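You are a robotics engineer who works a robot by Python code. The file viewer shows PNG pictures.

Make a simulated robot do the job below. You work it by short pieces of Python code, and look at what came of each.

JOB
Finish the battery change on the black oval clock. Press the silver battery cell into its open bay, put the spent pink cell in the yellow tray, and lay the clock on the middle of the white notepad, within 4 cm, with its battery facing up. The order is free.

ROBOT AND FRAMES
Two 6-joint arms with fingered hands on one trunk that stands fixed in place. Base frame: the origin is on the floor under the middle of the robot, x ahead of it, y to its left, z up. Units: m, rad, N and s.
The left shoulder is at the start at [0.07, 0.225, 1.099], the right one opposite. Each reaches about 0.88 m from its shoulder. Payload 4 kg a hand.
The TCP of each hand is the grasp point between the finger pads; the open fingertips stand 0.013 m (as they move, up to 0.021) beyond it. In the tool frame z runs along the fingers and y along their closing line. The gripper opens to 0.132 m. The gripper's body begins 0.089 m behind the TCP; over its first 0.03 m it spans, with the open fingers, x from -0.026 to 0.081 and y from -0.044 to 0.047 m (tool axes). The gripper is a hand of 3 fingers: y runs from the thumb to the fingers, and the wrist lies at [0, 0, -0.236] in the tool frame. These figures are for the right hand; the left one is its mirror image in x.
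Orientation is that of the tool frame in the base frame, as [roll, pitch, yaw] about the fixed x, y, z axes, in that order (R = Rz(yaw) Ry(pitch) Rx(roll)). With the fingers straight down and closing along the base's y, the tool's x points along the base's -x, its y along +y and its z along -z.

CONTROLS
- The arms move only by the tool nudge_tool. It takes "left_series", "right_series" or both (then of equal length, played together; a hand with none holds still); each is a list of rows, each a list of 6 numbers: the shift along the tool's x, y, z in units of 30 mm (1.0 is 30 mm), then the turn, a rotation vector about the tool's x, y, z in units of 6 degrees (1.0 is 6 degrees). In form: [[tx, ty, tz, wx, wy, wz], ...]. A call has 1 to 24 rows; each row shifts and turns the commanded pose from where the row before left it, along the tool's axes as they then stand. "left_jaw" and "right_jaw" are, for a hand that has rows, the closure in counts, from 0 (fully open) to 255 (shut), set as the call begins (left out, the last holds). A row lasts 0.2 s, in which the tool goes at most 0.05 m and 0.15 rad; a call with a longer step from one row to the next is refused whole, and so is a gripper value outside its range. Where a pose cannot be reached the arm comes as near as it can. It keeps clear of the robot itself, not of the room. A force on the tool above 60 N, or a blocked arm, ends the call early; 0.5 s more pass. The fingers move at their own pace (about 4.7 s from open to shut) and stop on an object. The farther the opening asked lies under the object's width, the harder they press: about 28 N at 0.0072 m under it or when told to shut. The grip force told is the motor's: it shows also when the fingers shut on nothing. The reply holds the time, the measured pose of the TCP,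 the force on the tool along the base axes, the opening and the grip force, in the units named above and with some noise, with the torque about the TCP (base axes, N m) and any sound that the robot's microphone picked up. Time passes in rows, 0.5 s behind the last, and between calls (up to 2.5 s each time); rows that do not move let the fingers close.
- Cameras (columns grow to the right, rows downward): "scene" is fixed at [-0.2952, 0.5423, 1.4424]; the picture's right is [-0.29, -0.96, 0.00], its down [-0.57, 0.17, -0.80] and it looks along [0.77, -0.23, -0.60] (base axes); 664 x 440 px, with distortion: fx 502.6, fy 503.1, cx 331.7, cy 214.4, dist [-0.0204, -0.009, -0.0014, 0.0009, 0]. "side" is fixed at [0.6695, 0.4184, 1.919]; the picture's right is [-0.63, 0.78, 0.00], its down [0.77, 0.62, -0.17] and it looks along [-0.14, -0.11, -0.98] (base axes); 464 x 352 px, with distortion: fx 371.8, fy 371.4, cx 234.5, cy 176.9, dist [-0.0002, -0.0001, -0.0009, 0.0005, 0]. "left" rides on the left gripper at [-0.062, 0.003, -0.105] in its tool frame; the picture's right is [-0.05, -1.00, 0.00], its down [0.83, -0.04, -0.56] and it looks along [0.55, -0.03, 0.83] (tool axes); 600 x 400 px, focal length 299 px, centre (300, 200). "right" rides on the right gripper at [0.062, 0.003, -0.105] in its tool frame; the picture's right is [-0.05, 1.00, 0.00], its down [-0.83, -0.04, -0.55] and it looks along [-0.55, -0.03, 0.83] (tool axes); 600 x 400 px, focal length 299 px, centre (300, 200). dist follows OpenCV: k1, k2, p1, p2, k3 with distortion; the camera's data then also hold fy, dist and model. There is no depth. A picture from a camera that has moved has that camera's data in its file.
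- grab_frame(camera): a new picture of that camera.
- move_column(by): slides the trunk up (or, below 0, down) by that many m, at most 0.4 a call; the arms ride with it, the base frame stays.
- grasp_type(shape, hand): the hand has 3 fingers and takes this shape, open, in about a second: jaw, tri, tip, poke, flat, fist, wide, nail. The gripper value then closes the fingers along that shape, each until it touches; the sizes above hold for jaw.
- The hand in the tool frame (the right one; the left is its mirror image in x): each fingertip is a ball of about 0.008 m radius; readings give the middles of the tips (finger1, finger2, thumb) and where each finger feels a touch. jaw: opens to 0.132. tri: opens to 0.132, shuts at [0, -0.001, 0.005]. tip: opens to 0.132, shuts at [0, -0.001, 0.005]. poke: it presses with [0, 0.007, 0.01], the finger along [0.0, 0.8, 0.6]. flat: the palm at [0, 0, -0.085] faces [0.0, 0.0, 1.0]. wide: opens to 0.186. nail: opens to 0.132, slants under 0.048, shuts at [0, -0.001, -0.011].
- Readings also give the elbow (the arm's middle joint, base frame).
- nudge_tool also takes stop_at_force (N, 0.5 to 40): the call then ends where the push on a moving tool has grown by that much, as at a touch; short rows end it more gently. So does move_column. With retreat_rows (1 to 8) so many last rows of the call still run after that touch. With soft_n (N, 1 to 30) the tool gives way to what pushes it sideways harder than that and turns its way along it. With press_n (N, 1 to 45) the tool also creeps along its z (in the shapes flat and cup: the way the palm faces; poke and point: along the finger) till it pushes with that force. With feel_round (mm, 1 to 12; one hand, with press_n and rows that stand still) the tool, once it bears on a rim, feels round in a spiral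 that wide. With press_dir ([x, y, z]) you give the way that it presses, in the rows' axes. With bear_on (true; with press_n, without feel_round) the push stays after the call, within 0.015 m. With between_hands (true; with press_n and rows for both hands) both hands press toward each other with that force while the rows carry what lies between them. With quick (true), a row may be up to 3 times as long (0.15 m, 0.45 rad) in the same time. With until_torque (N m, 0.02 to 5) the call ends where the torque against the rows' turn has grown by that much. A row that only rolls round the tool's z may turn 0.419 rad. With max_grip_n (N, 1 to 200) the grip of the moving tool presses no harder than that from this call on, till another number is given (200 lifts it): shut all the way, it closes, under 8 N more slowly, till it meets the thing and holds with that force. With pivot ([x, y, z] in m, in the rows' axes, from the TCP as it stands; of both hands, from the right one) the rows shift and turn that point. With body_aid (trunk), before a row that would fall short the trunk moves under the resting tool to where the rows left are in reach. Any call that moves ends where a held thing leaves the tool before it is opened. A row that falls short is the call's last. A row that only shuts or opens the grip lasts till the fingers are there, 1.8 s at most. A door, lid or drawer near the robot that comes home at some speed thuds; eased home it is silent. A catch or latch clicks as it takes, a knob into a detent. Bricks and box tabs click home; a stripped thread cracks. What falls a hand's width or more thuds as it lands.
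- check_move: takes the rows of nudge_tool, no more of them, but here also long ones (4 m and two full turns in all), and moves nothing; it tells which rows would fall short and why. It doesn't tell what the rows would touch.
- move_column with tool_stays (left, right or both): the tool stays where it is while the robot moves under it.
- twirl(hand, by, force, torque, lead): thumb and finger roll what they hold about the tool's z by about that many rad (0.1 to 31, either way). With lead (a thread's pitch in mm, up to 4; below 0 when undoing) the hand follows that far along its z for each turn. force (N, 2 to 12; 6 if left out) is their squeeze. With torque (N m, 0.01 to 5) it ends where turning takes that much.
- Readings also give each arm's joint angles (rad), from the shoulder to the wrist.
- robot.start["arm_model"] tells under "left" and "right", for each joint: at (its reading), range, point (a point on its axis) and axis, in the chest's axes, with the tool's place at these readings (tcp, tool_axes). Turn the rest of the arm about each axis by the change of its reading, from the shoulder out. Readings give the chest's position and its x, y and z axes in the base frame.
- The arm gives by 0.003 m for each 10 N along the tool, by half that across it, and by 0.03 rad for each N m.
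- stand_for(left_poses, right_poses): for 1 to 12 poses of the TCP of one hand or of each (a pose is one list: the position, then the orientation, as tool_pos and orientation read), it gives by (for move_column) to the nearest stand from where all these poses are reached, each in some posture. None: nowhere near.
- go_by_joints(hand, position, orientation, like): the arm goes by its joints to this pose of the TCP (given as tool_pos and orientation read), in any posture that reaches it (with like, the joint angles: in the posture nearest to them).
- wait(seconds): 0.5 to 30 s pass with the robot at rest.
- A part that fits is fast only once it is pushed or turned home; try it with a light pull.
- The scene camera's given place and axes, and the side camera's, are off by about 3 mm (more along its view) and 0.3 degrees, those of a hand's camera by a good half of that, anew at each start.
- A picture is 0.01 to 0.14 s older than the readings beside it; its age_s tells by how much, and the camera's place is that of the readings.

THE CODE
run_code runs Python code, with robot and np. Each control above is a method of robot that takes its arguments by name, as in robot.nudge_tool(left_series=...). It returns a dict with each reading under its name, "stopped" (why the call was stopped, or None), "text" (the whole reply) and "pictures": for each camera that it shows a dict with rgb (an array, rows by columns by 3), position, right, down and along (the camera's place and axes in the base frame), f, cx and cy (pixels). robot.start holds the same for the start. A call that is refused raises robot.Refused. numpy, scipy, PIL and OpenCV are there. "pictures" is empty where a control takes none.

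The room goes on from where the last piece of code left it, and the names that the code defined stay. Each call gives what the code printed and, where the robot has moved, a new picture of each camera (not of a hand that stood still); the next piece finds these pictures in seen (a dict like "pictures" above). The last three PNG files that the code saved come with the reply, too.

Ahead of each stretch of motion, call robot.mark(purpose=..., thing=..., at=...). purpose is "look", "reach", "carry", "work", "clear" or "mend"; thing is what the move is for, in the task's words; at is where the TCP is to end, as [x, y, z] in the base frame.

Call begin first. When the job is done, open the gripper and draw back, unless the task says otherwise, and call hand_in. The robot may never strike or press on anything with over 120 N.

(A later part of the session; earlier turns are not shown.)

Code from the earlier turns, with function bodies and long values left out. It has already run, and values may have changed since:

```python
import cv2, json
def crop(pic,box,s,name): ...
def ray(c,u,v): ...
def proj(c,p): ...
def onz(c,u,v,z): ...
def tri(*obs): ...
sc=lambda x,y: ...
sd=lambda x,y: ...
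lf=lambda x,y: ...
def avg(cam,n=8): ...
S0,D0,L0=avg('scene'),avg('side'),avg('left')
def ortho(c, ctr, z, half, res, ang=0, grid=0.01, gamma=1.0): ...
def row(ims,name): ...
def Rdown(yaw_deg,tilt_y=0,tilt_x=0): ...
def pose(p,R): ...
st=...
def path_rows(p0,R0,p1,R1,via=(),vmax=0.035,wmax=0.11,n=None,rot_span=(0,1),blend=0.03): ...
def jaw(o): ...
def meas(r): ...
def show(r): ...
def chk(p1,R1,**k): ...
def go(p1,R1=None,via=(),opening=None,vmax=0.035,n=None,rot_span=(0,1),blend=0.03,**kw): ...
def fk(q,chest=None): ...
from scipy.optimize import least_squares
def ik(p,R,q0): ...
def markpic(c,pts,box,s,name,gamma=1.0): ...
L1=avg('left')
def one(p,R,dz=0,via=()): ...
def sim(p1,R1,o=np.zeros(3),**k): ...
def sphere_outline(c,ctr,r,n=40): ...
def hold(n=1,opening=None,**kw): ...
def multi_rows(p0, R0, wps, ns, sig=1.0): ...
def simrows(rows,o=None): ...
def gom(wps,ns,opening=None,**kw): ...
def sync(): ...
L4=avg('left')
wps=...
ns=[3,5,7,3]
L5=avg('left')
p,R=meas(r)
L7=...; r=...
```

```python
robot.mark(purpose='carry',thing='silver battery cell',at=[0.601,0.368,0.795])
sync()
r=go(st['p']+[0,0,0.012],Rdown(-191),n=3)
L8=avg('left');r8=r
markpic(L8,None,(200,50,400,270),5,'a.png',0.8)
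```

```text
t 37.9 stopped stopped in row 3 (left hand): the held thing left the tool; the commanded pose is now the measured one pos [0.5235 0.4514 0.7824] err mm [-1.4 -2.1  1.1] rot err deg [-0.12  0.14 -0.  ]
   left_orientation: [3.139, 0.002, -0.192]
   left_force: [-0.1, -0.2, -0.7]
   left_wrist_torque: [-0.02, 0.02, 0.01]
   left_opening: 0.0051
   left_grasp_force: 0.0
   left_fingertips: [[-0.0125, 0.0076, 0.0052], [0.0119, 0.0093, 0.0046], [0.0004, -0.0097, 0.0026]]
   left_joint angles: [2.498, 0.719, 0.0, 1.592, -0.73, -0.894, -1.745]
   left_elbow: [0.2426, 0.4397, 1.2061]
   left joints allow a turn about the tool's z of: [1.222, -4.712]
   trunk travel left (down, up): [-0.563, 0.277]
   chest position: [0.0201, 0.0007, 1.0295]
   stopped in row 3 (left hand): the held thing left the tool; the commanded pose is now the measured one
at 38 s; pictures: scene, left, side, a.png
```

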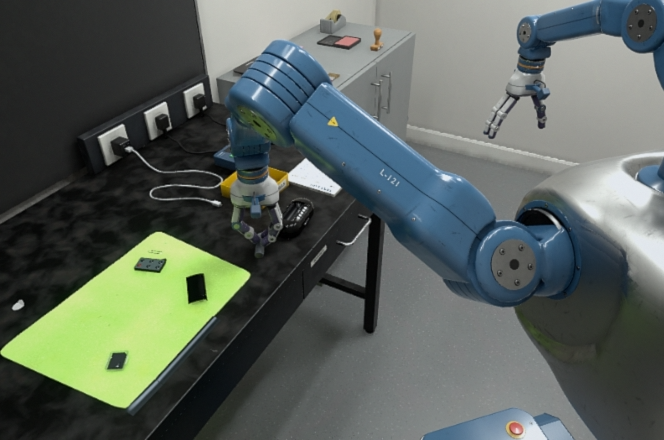

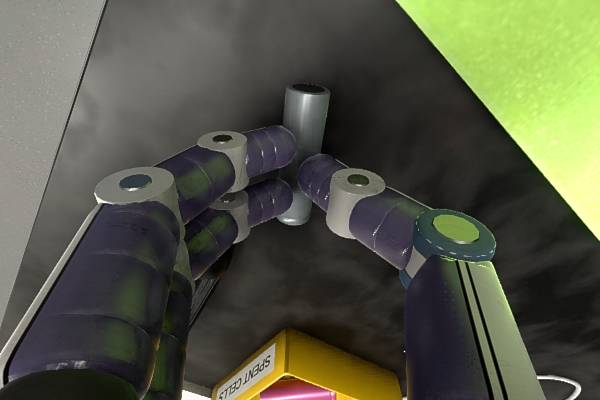

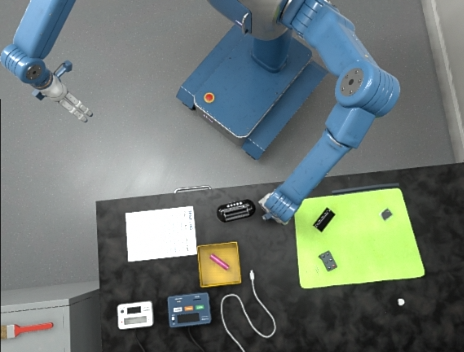

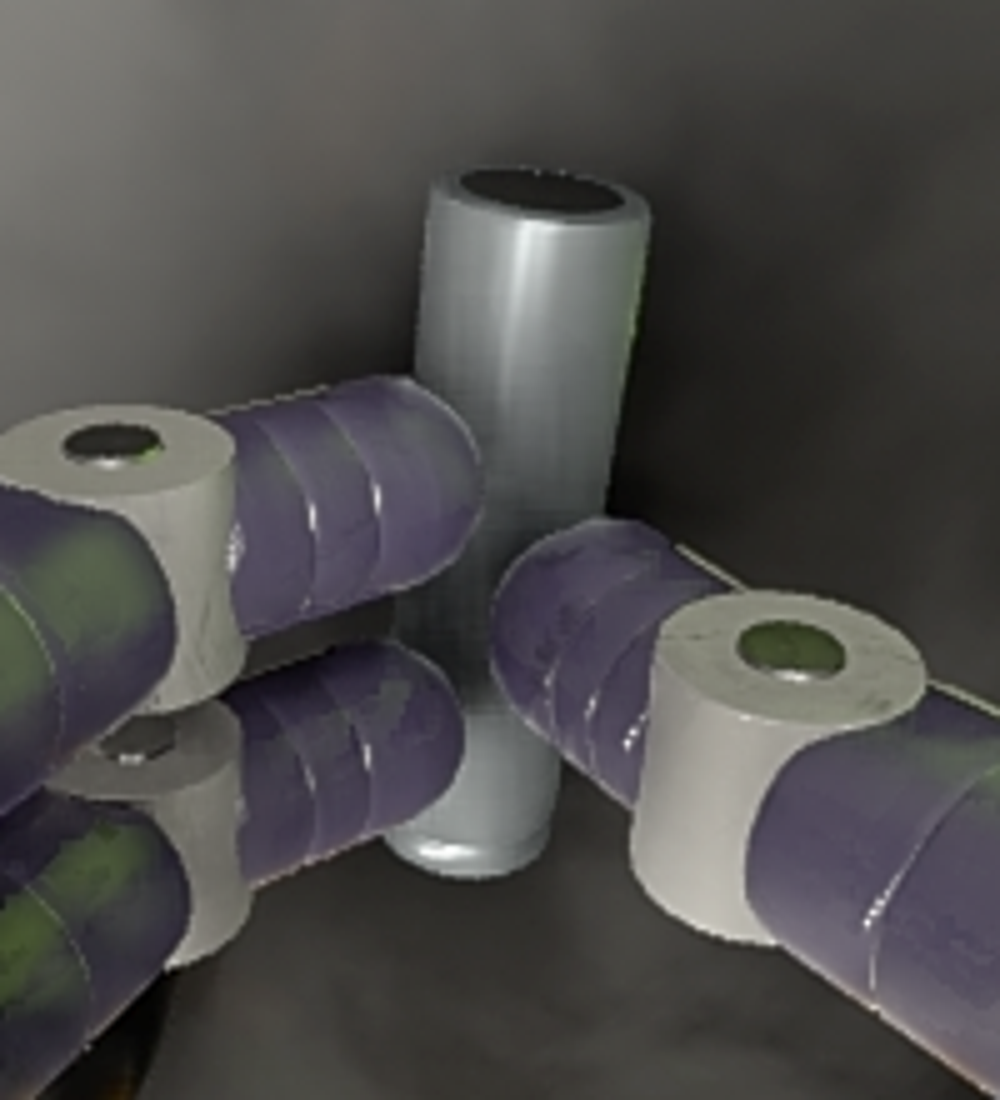

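```python
L9=avg('left');print(L8['position'],L9['position'])
row([ortho(c,(0.5245,0.452),0.76,0.05,0.0002,ang=np.radians(-11),gamma=0.8) for c in (L7,L8,L9)],'a.png')
```

```text
[0.463  0.462  0.8874] [0.463  0.462  0.8874]
at 38 s; pictures: a.png
```

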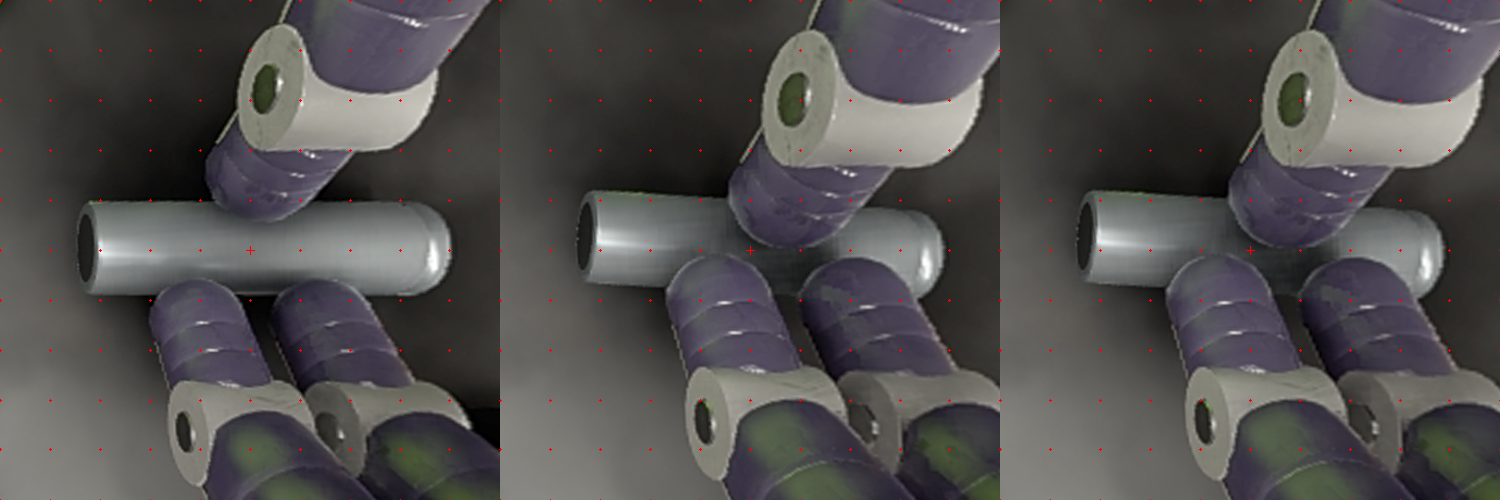

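```python
robot.mark(purpose='mend',thing='silver battery cell',at=[0.5245,0.452,0.7655])
sync()
Rs_=Rdown(-194)
r=gom([((0.5242,0.4518,0.7812),Rs_),((0.5242,0.4518,0.7655),Rs_)],[3,4],opening=0.029)
p,R=meas(r)
if p[2]<0.7663 and np.linalg.norm(p[:2]-[0.5243,0.4518])<0.003:
    r=hold(1,opening=0,max_grip_n=12)
L7=avg('left');r7=r
markpic(L7,None,(200,50,400,270),5,'a.png',0.8)
```

```text
t 40.1 stopped None pos [0.525  0.4537 0.766 ] err mm [0.8 1.9 0.5] rot err deg [ 0.16 -0.22 -0.04]
   left_orientation: [-3.138, -0.003, -0.245]
   left_force: [0.1, -0.3, 0.4]
   left_wrist_torque: [0.0, 0.0, 0.0]
   left_opening: 0.0298
   left_grasp_force: 0.0
   left_fingertips: [[-0.0118, 0.0225, 0.005], [0.0123, 0.0219, 0.0049], [-0.0003, -0.0232, 0.0043]]
   left_joint angles: [2.456, 0.716, 0.0, 1.59, -0.73, -0.848, -1.796]
   left_elbow: [0.246, 0.436, 1.1985]
   left joints allow a turn about the tool's z of: [1.047, -4.887]
   trunk travel left (down, up): [-0.563, 0.277]
   chest position: [0.0201, 0.0006, 1.0295]
t 41.6 stopped None pos [0.525  0.4536 0.766 ] err mm [0.8 1.8 0.5] rot err deg [ 0.16 -0.22  0.08]
   left_orientation: [-3.138, -0.003, -0.243]
   left_force: [-0.5, 0.0, 0.0]
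   left_mean force: [0.02, 0.05, 0.15]
   left_wrist_torque: [0.0, -0.03, 0.0]
   left_opening: 0.014
   left_grasp_force: 12.2
   left_fingertips: [[-0.0122, 0.0147, 0.0054], [0.0121, 0.0164, 0.0053], [-0.0004, -0.014, 0.0046]]
   left_touch: [[-0.0106, 0.0107, 0.0058], [0.0121, 0.0107, 0.0061], [-0.0003, -0.008, 0.0052]]
   left_joint angles: [2.456, 0.716, 0.0, 1.59, -0.73, -0.848, -1.796]
   left_elbow: [0.246, 0.436, 1.1985]
   left joints allow a turn about the tool's z of: [1.047, -4.887]
   trunk travel left (down, up): [-0.563, 0.277]
   chest position: [0.0201, 0.0006, 1.0295]
at 42 s; pictures: scene, left, side, a.png
```

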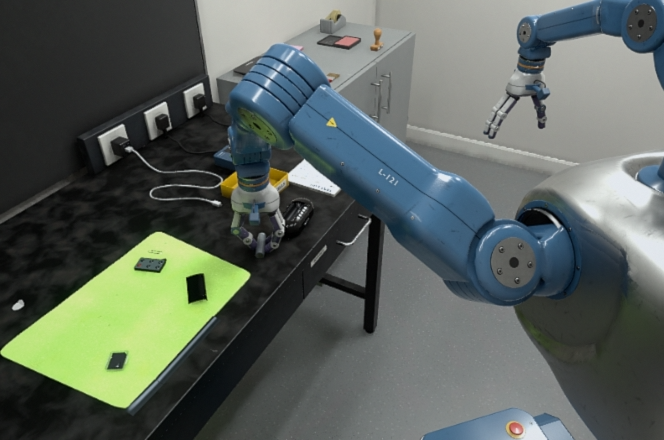

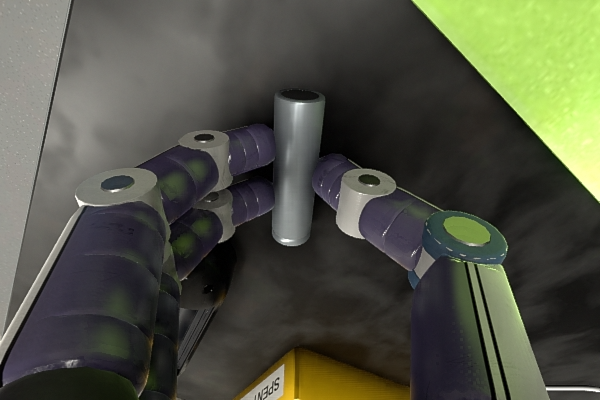

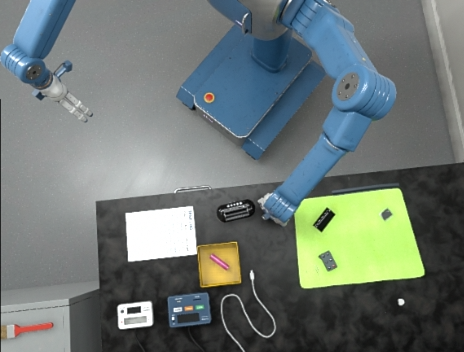

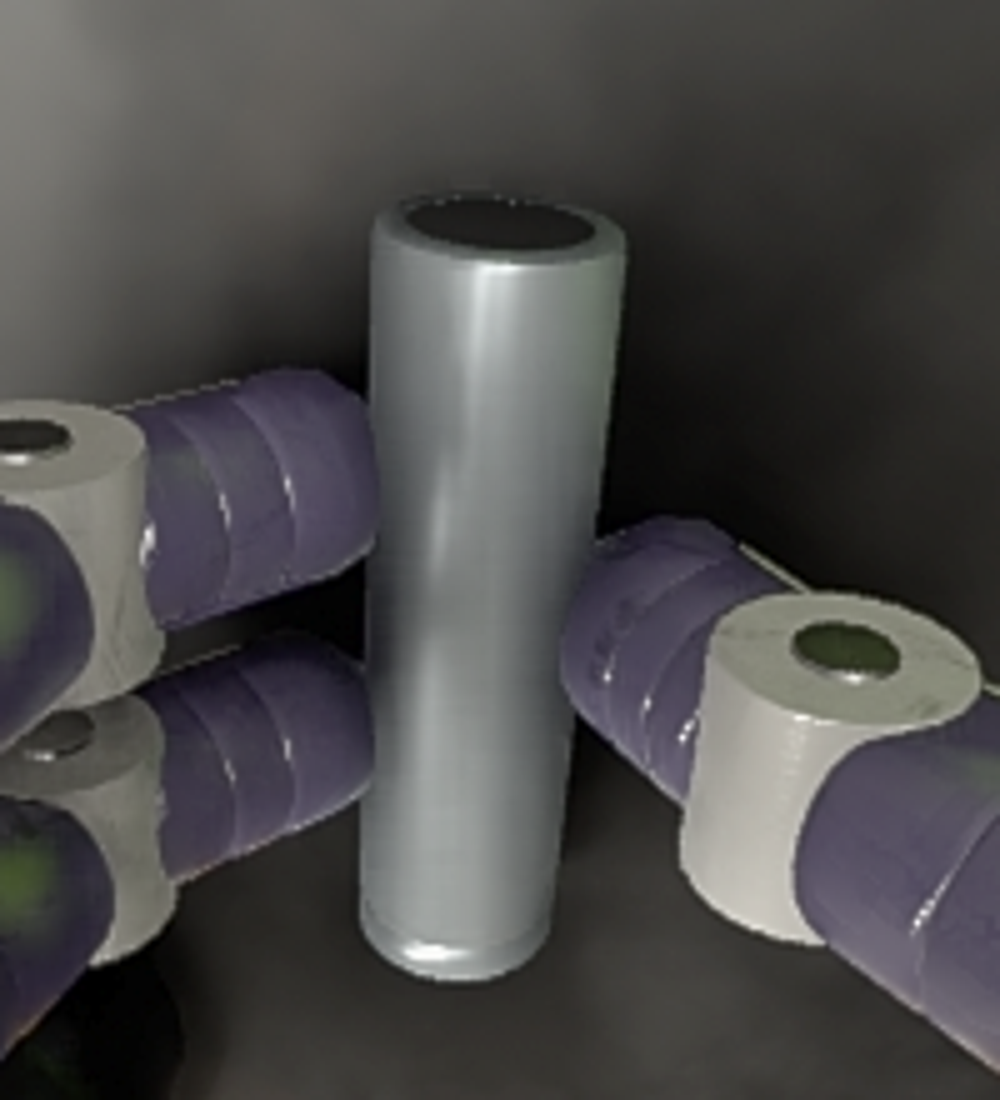

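```python
robot.mark(purpose='carry',thing='silver battery cell',at=[0.601,0.368,0.795])
sync()
wps=[((0.525,0.4535,0.776),Rdown(-194)),((0.532,0.446,0.818),Rdown(-156)),((0.58,0.392,0.832),Rdown(-78)),((0.601,0.368,0.822),Rdown(-38))];ns=[1,5,10,5]
t=robot.check_move(left_series=multi_rows(st['p'],st['R'],wps,ns))['text'];print(t)
if 'every row' in t:
    r=gom(wps,ns)
    L10=avg('left');r10=r;S10=avg('scene')
    markpic(L10,None,(200,20,400,270),5,'a.png',0.7)
    markpic(S10,None,(250,150,340,250),10,'b.png',0.7)
```

```text
every row is in reach
left fingertips at the last pose, as now bent (base frame): [[0.619, 0.372, 0.816], [0.601, 0.387, 0.816], [0.592, 0.356, 0.817]]
t 46.7 stopped None pos [0.6017 0.3666 0.8203] err mm [ 0.7 -1.4 -1.7] rot err deg [-0.24  0.12  0.15]
   left_orientation: [-3.137, 0.001, 2.481]
   left_force: [-0.1, -0.1, 0.0]
   left_wrist_torque: [0.01, -0.03, -0.02]
   left_opening: 0.0143
   left_grasp_force: 11.8
   left_fingertips: [[-0.0122, 0.0147, 0.0054], [0.0123, 0.0145, 0.0042], [-0.0004, -0.014, 0.0046]]
   left_touch: [[-0.0107, 0.0091, 0.0057], [0.012, 0.0099, 0.0051], [0.0011, -0.008, 0.0053]]
   left_joint angles: [2.363, 0.354, 0.0, 1.379, -0.297, -0.956, 0.826]
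   left_elbow: [0.3047, 0.3372, 1.2231]
   left joints allow a turn about the tool's z of: [3.665, -2.094]
   trunk travel left (down, up): [-0.563, 0.277]
   chest position: [0.0201, 0.0007, 1.0295]
at 47 s; pictures: scene, left, side, a.png, b.png
```

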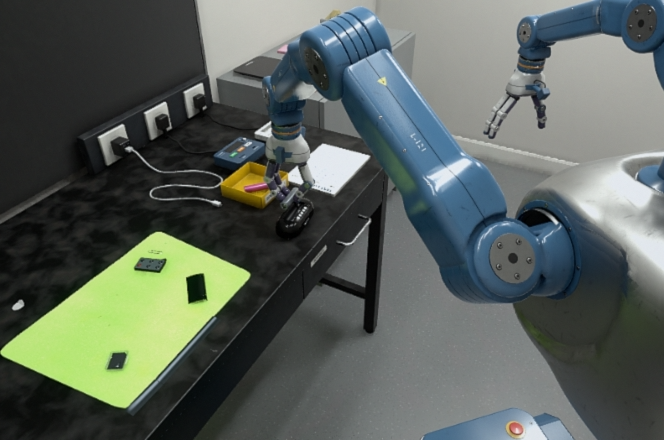

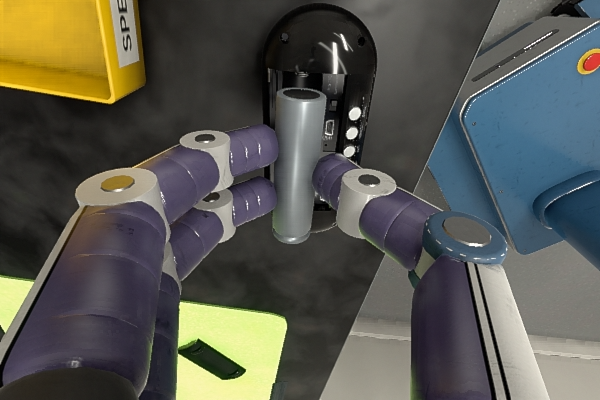

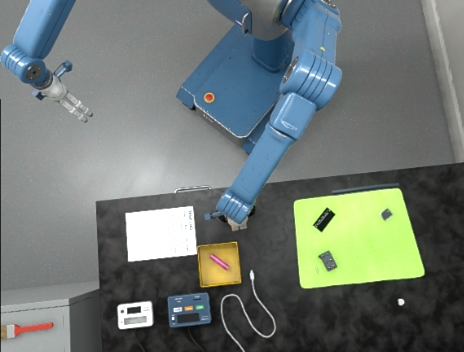

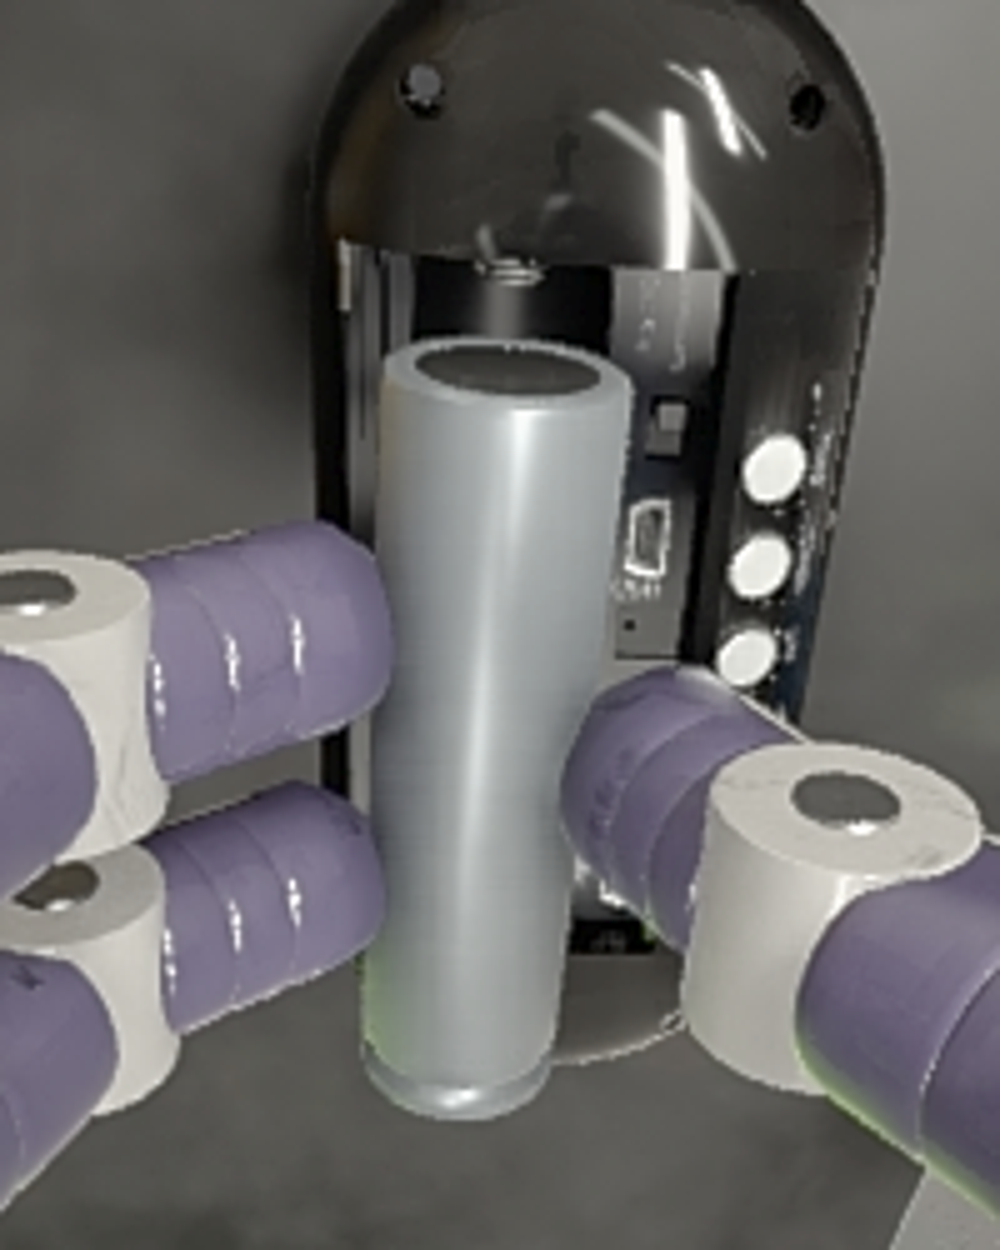

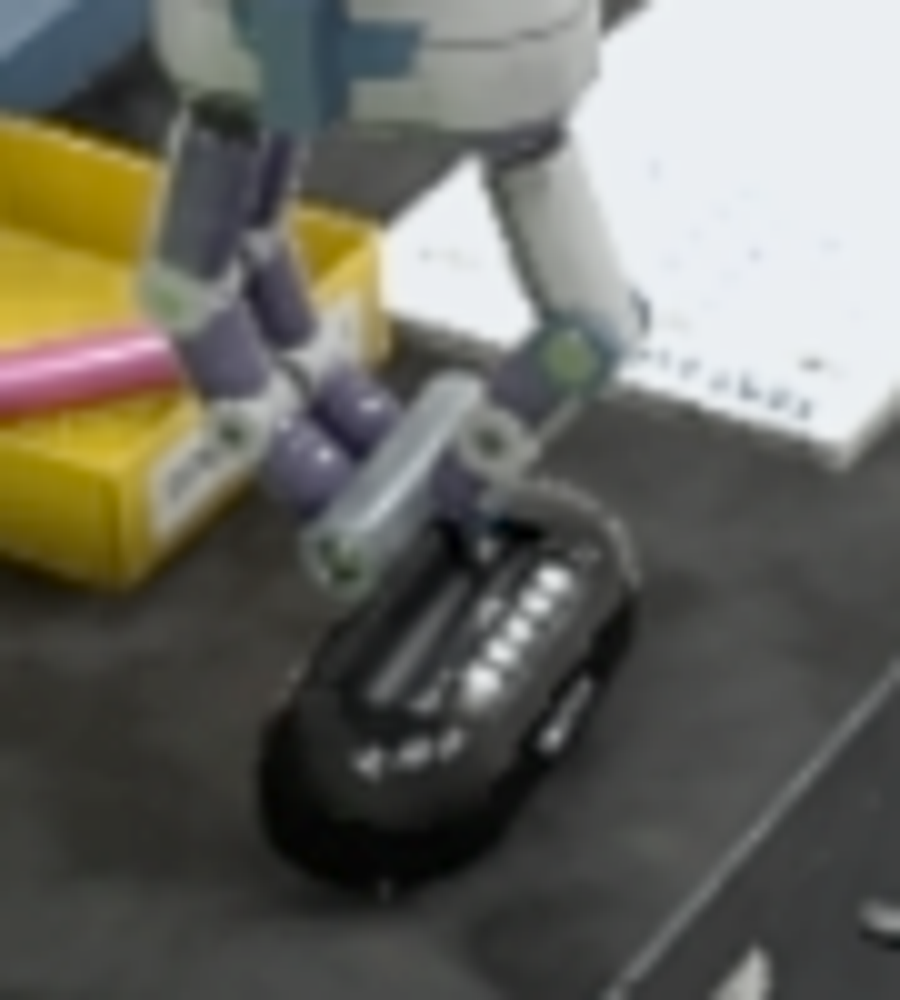

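```python
a1=lambda x,y:(L1,230+x/7-.5,y/7-.5)
a0=lambda x,y:(L0,135+x/10-.5,60+y/10-.5)
a10=lambda x,y:(L10,200+x/5-.5,20+y/5-.5)
s10=lambda x,y:(S10,250+x/10-.5,150+y/10-.5)
ca=np.radians(-38);EU=np.array([np.cos(ca),np.sin(ca),0]);EV=np.array([-np.sin(ca),np.cos(ca),0]);C0=np.array([0.598,0.366,0])
uv=lambda p:(np.array([(p-C0)@EU,(p-C0)@EV,p[2]])*1000).round(1)
xyz=lambda u,v,z:C0+EU*u/1000+EV*v/1000+np.array([0,0,z/1000])
F={'b1':(a1(614,517),a10(775,468),a0(633,634),s10(553,578)),'b2':(a1(609,638),a10(760,566),a0(590,694),s10(537,603)),'b3':(a1(605,752),a10(747,657),a0(552,756),s10(519,628)),
'reset':(a1(480,731),a10(629,625)),'sw':(a1(496,482),a10(667,428),a0(580,553)),'usb':(a1(487,617),a10(650,538),a0(523,625)),'scrL':(a1(186,83),a10(423,88),a0(497,213)),'scrR':(a1(614,86),a10(808,106),a0(778,417)),'spring':(a1(312,312),a10(510,282))}
for k,o in F.items():
    print(k,[(uv(tri(*oo)[0]),round(max(tri(*oo)[1])*1000,1)) for oo in ([o[:2]]+([o[:3]] if len(o)>2 else [])+([o] if len(o)>3 else []))])
def cyl_outline(c,ctr,ax,rad=0.009,Ln=0.065):
    ax=ax/np.linalg.norm(ax);a=np.cross(ax,[0,0,1]);a/=np.linalg.norm(a);b=np.cross(ax,a);t=np.linspace(0,2*np.pi,48,endpoint=False)
    ring=rad*(np.outer(np.cos(t),a)+np.outer(np.sin(t),b))
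    return np.vstack([ctr+ax*Ln/2+ring,ctr-ax*Ln/2+ring])
def fitcell(c,sil,endc,x0,rad=0.009):
    def mk(x): return xyz(*x[:3]),EU+EV*np.radians(x[3])+np.array([0,0,np.radians(x[4])])
    def f(x):
        ctr,ax=mk(x);h=cv2.convexHull(proj(c,cyl_outline(c,ctr,ax,rad,x[5]/1000)).astype(np.float32))
        res=[cv2.pointPolygonTest(h,(float(u),float(v)),True) for _,u,v in sil]
        if endc is not None: res+=list(proj(c,ctr+ax/np.linalg.norm(ax)*x[5]/2000)[0]-np.array(endc[1:]))
        return np.r_[res,(x[5]-64.5)/2]
    def jac(x):
        return np.stack([(f(x+d*0.05)-f(x-d*0.05))/0.1 for d in np.eye(6)],1)
    s=least_squares(f,np.r_[x0,64.5],jac);return s.x.round(2),np.abs(s.fun).max().round(2)
sil=[a10(*q) for q in [(382,400),(378,520),(370,720),(363,980),(362,1040),(455,1119),(400,1107),(520,1102),(555,1030),(570,900),(612,640),(630,430),(505,339)]]
for rad in (0.009,0.0092): print(fitcell(L10,sil,a10(508,372),[3,3,814,0,0],rad))
print('tcp',uv(meas(r10)[0]),'cam',uv(L10['position']),uv(L1['position']))
row([ortho(c,(0.598,0.366),0.778,0.06,0.00016,ang=ca,gamma=0.6) for c in (L1,L10)],'c.png')
```

```text
b1 [(array([ 20.8, -21.1, 788.9]), 0.1), (array([ 20.4, -21.4, 787.7]), 0.5), (array([ 19.2, -22.2, 783.6]), 1.3)]
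b2 [(array([ 11.3, -21.1, 788.9]), 0.1), (array([ 10.8, -21.4, 787.4]), 0.3), (array([  9.5, -22.2, 783.4]), 1.6)]
b3 [(array([  1.8, -21.2, 788.9]), 0.0), (array([  0.8, -21.7, 786.3]), 0.4), (array([ -0.4, -22.4, 783.2]), 1.4)]
reset [(array([  0.8, -10.2, 780. ]), 0.2)]
sw [(array([ 22.4, -11.4, 783.3]), 0.1), (array([ 22. , -11.8, 782. ]), 0.6)]
usb [(array([ 11.8, -10.8, 784.1]), 0.1), (array([ 11.5, -11.1, 784. ]), 0.7)]
scrL [(array([ 50.2,  12.2, 787.8]), 0.3), (array([ 50.1,  12.1, 787.1]), 0.4)]
scrR [(array([ 50.4, -19.8, 785.8]), 0.3), (array([ 50.2, -20.4, 783.6]), 0.8)]
spring [(array([ 34.3,   4. , 780.6]), 0.4)]
(array([  3.56,   5.44, 817.2 ,  -1.38,   2.02,  63.68]), np.float64(1.41))
(array([  2.62,   5.4 , 815.21,  -1.39,   1.39,  64.44]), np.float64(1.34))
tcp [  2.5   2.8 820.3] cam [ 62.7   7.2 926.5] [ 54.4 -10.4 971.7]
at 47 s; pictures: c.png
```

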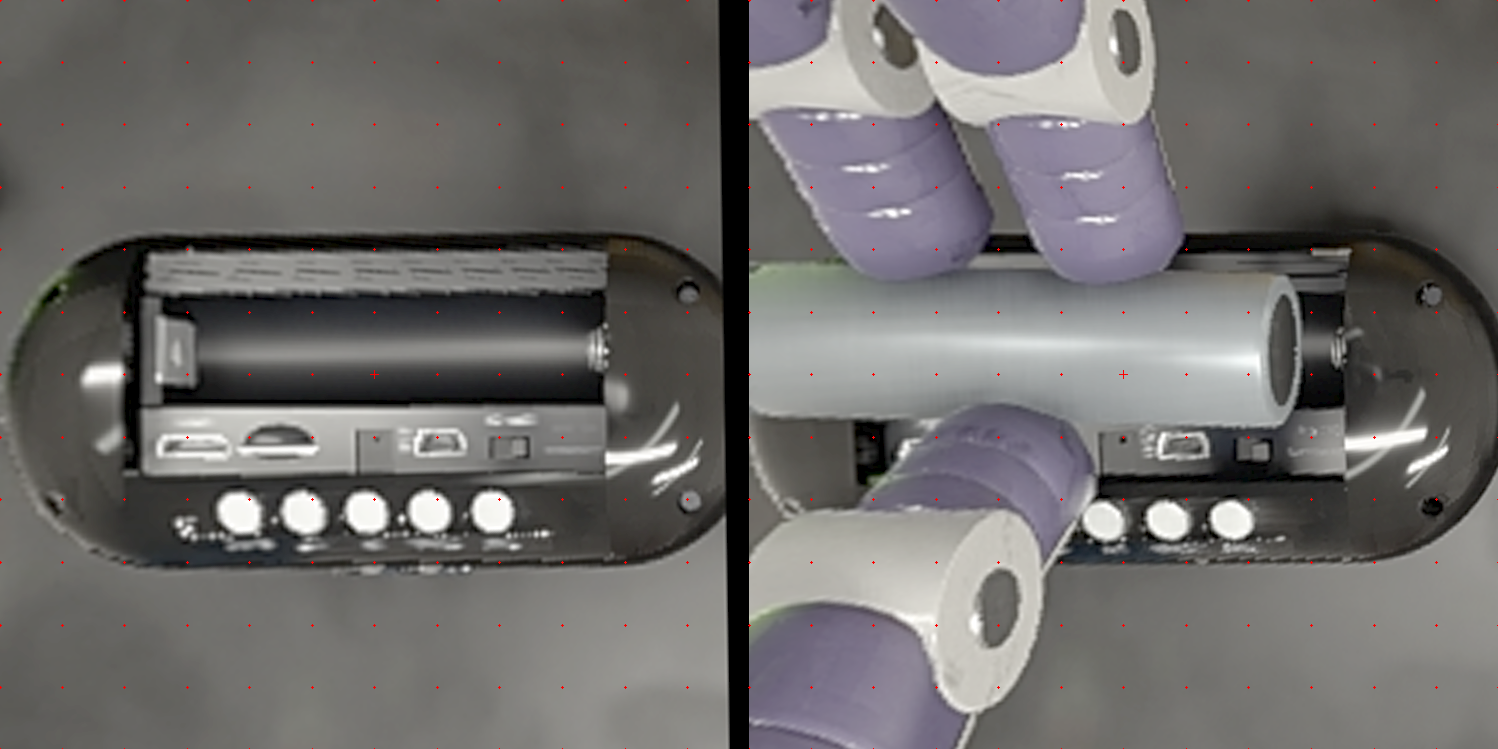

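```python
sync()
cell_t=st['R'].inv().apply(xyz(2.7,5.4,815.0)-st['p']);print(cell_t)
Rb=Rdown(-36.3,0.8,7)
pb=xyz(2.7,4.0,796.0)-Rb.apply(cell_t);print(pb)
r=go(pb,Rb,n=7,stop_at_force=3)
L11=avg('left');r11=r;S11=avg('scene')
markpic(L11,None,(200,20,400,270),5,'a.png',0.7)
markpic(S11,None,(250,150,340,250),10,'b.png',0.7)
row([ortho(c,(0.598,0.366),0.783,0.06,0.00016,ang=ca,gamma=0.6) for c in (L1,L11)],'c.png')
```

```text
[-0.0002  0.0027  0.0053]
[0.6013 0.3659 0.8016]
t 48.5 stopped None pos [0.5999 0.3662 0.8024] err mm [-1.4  0.3  0.8] rot err deg [ 0.25 -0.11 -0.35]
   left_orientation: [-3.024, -0.015, 2.502]
   left_force: [-0.4, -0.6, -0.7]
   left_wrist_torque: [0.0, -0.01, 0.02]
   left_opening: 0.0143
   left_grasp_force: 12.2
   left_fingertips: [[-0.0122, 0.0147, 0.0054], [0.0123, 0.0145, 0.0042], [-0.0004, -0.014, 0.0046]]
   left_touch: [[-0.0111, 0.0088, 0.0052], [0.0115, 0.0101, 0.0053], [-0.0002, -0.0084, 0.0041]]
   left_joint angles: [2.258, 0.367, 0.0, 1.251, -0.19, -1.068, 0.752]
   left_elbow: [0.32, 0.3394, 1.197]
   left joints allow a turn about the tool's z of: [3.665, -2.269]
   trunk travel left (down, up): [-0.563, 0.277]
   chest position: [0.0201, 0.0007, 1.0295]
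at 48 s; pictures: scene, left, side, a.png, b.png, c.png
```

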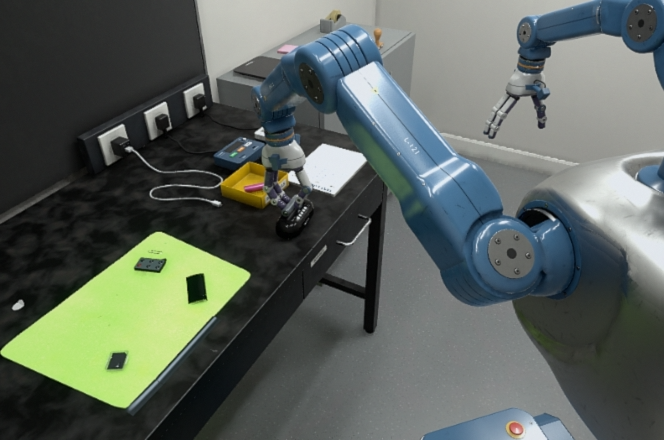

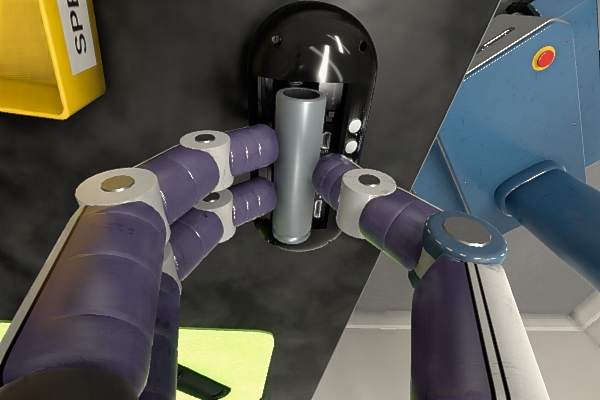

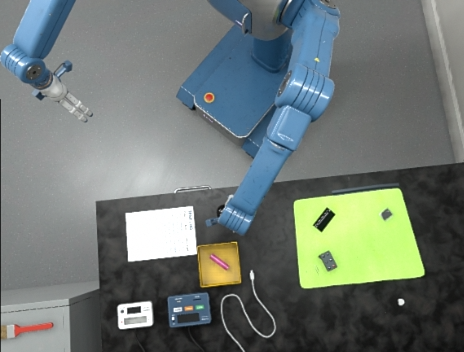

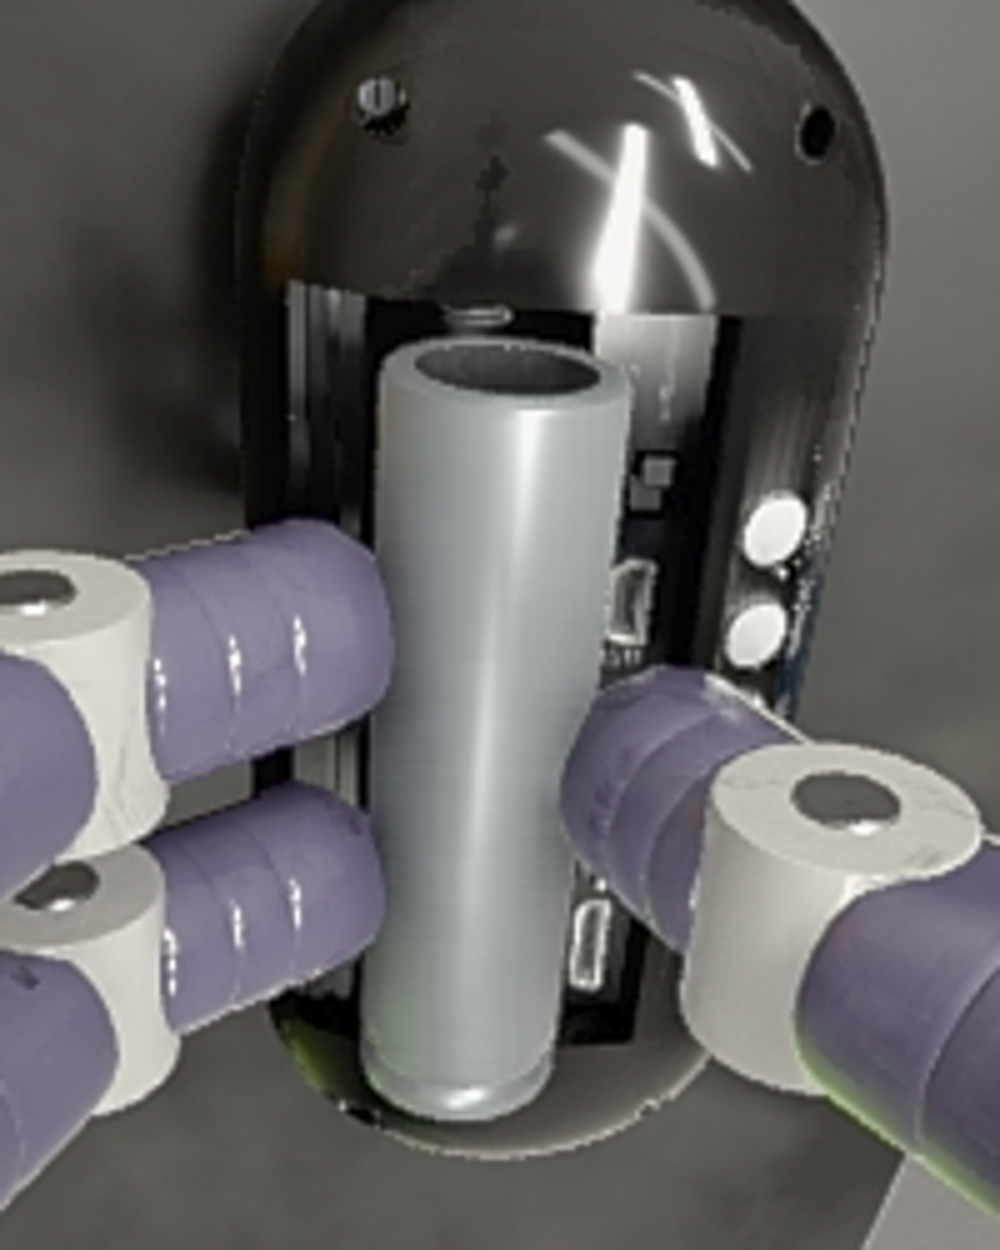

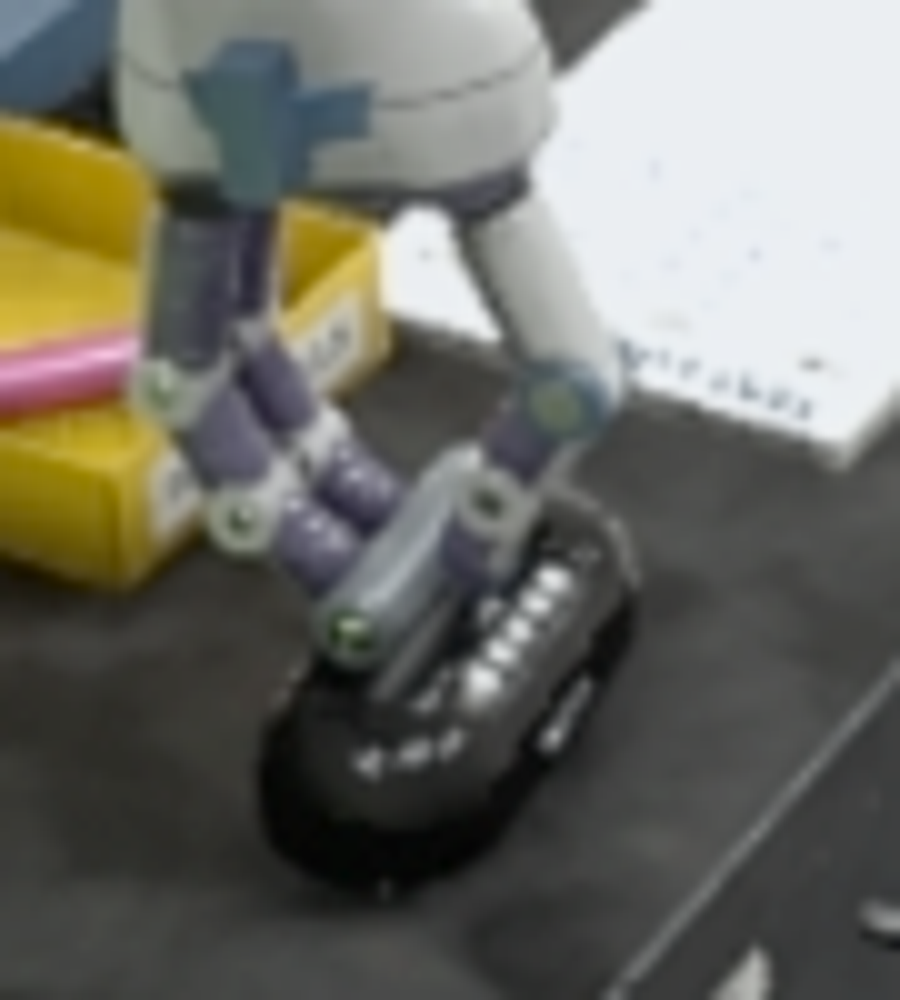

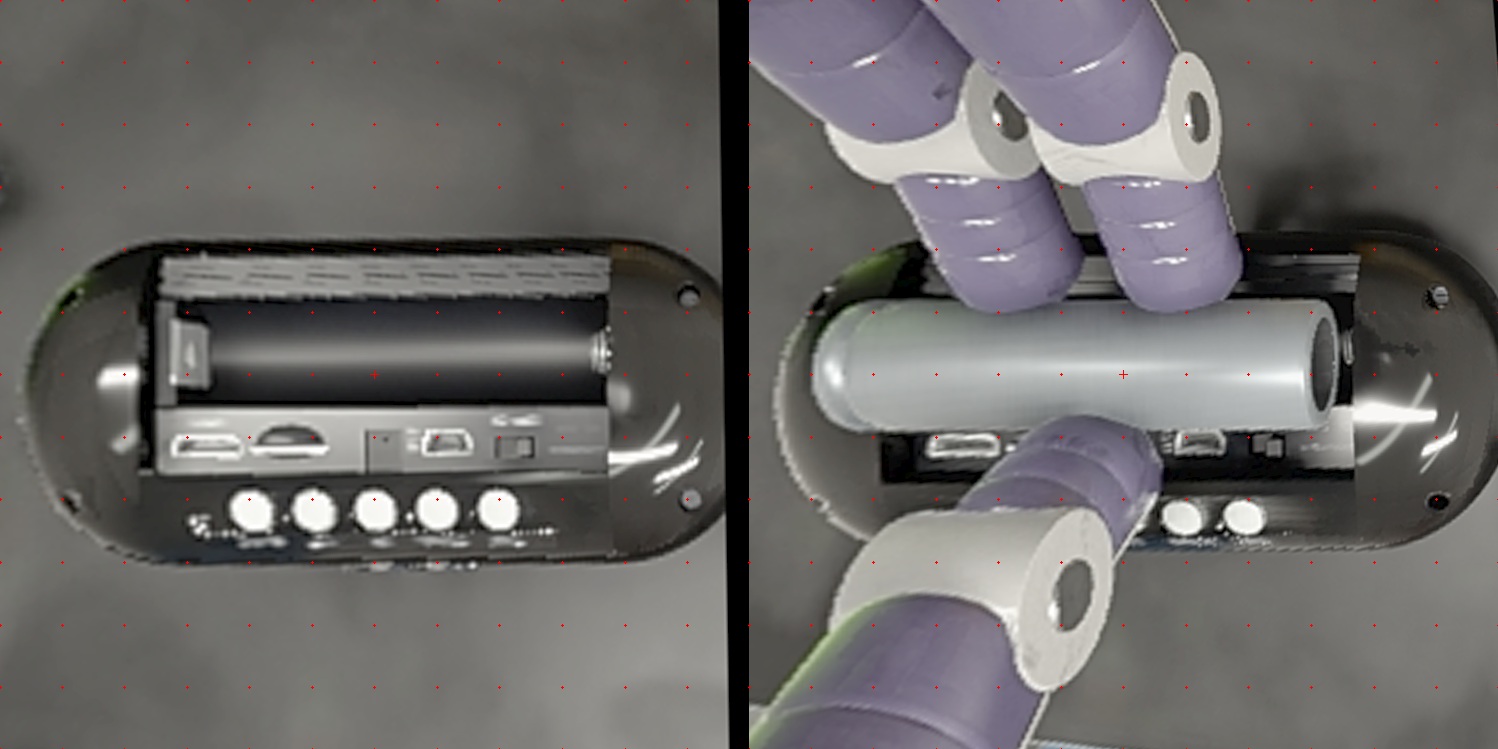

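```python
a11=lambda x,y:(L11,200+x/5-.5,20+y/5-.5)
sil11=[(L11,u,v) for _,u,v in sil]
for rad in (0.009,0.0092): print(fitcell(L11,sil11,a11(508,370),[3,3,796,0,0],rad))
print('tcp',uv(meas(r11)[0]),'cam',uv(L11['position']))
G={'b1':(a1(614,517),a11(775,529)),'b2':(a1(609,638),a11(755,635)),'sw':(a1(496,482),a11(651,482)),'usb2':(a1(486,1030),a11(589,945)),'spring':(a1(312,312),a11(478,321)),'far corner':(a1(528,1132),a11(633,1043)),'scr far':(a1(573,1228),a11(652,1107)),'scr farL':(a1(250,1226),a11(360,1112))}
for k,o in G.items(): print(k,uv(tri(*o)[0]),round(max(tri(*o)[1])*1000,1))
for z in (0.781,0.783): print('plate top',uv(onz(*a1(335,1078),z)),'ledge end',uv(onz(*a1(470,1108),z)))
print('plate bottom',uv(onz(*a1(335,1028),0.771)),'bay near edge',uv(onz(*a11(478,307),0.788)))
```

```text
(array([  4.04,   3.7 , 797.64,  -0.04,   0.73,  63.54]), np.float64(1.44))
(array([  3.06,   3.42, 795.69,  -0.13,   0.1 ,  64.32]), np.float64(1.38))
tcp [  1.4   1.3 802.4] cam [ 64.6  19.  905. ]
b1 [ 20.7 -21.3 787. ] 0.2
b2 [ 11.  -21.4 786.9] 0.2
sw [ 22.2 -11.6 780.9] 0.2
usb2 [-27.4 -11.5 781. ] 0.3
spring [ 34.4   3.8 778.3] 0.0
far corner [-34.6 -15.7 788.4] 0.4
scr far [-47.6 -20.5 784. ] 0.2
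scr farL [-48.1  12.2 783.4] 0.4
plate top [-32.9   3.6 781. ] ledge end [-36.   -9.8 781. ]
plate top [-32.    3.5 783. ] ledge end [-35.   -9.8 783. ]
plate bottom [-31.9   4.2 771. ] bay near edge [ 37.7   5.1 788. ]
at 48 s; pictures: none, as the robot has not moved
```

```python
sync()
r=go(st['p']-0.001*EU+0.0002*EV+[0,0,-0.0045],st['R'],n=4,stop_at_force=2)
L12=avg('left');r12=r
markpic(L12,None,(200,20,400,270),5,'a.png',0.7)
print(fitcell(L12,[(L12,u,v) for _,u,v in sil],(L12,)+a11(508,370)[1:],[3,3,793,0,0],0.0092))
print('tcp',uv(meas(r)[0]),'cam',uv(L12['position']))
row([ortho(c,(0.598,0.366),0.781,0.06,0.00016,ang=ca,gamma=0.6) for c in (L1,L12)],'c.png')
```

```text
t 49.7 stopped None pos [0.6002 0.368  0.7977] err mm [ 1.   1.  -0.2] rot err deg [ 0.13 -0.02 -0.06]
   left_orientation: [-3.026, -0.016, 2.501]
   left_force: [-0.7, -0.8, 0.1]
   left_wrist_torque: [-0.01, 0.04, 0.02]
   left_opening: 0.0143
   left_grasp_force: 12.4
   left_fingertips: [[-0.0122, 0.0147, 0.0054], [0.0123, 0.0145, 0.0042], [-0.0004, -0.014, 0.0046]]
   left_touch: [[-0.0108, 0.0092, 0.0063], [0.0124, 0.0104, 0.0047], [-0.0004, -0.0085, 0.0054]]
   left_joint angles: [2.253, 0.37, 0.0, 1.253, -0.192, -1.058, 0.75]
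   left_elbow: [0.3202, 0.3407, 1.1964]
   left joints allow a turn about the tool's z of: [3.665, -2.269]
   trunk travel left (down, up): [-0.563, 0.277]
   chest position: [0.0201, 0.0006, 1.0295]
(array([  0.87,   3.03, 790.13,  -0.09,   0.32,  64.32]), np.float64(1.38))
tcp [  0.5   2.9 797.7] cam [ 62.   18.5 899.7]
at 50 s; pictures: scene, left, side, a.png, c.png
```

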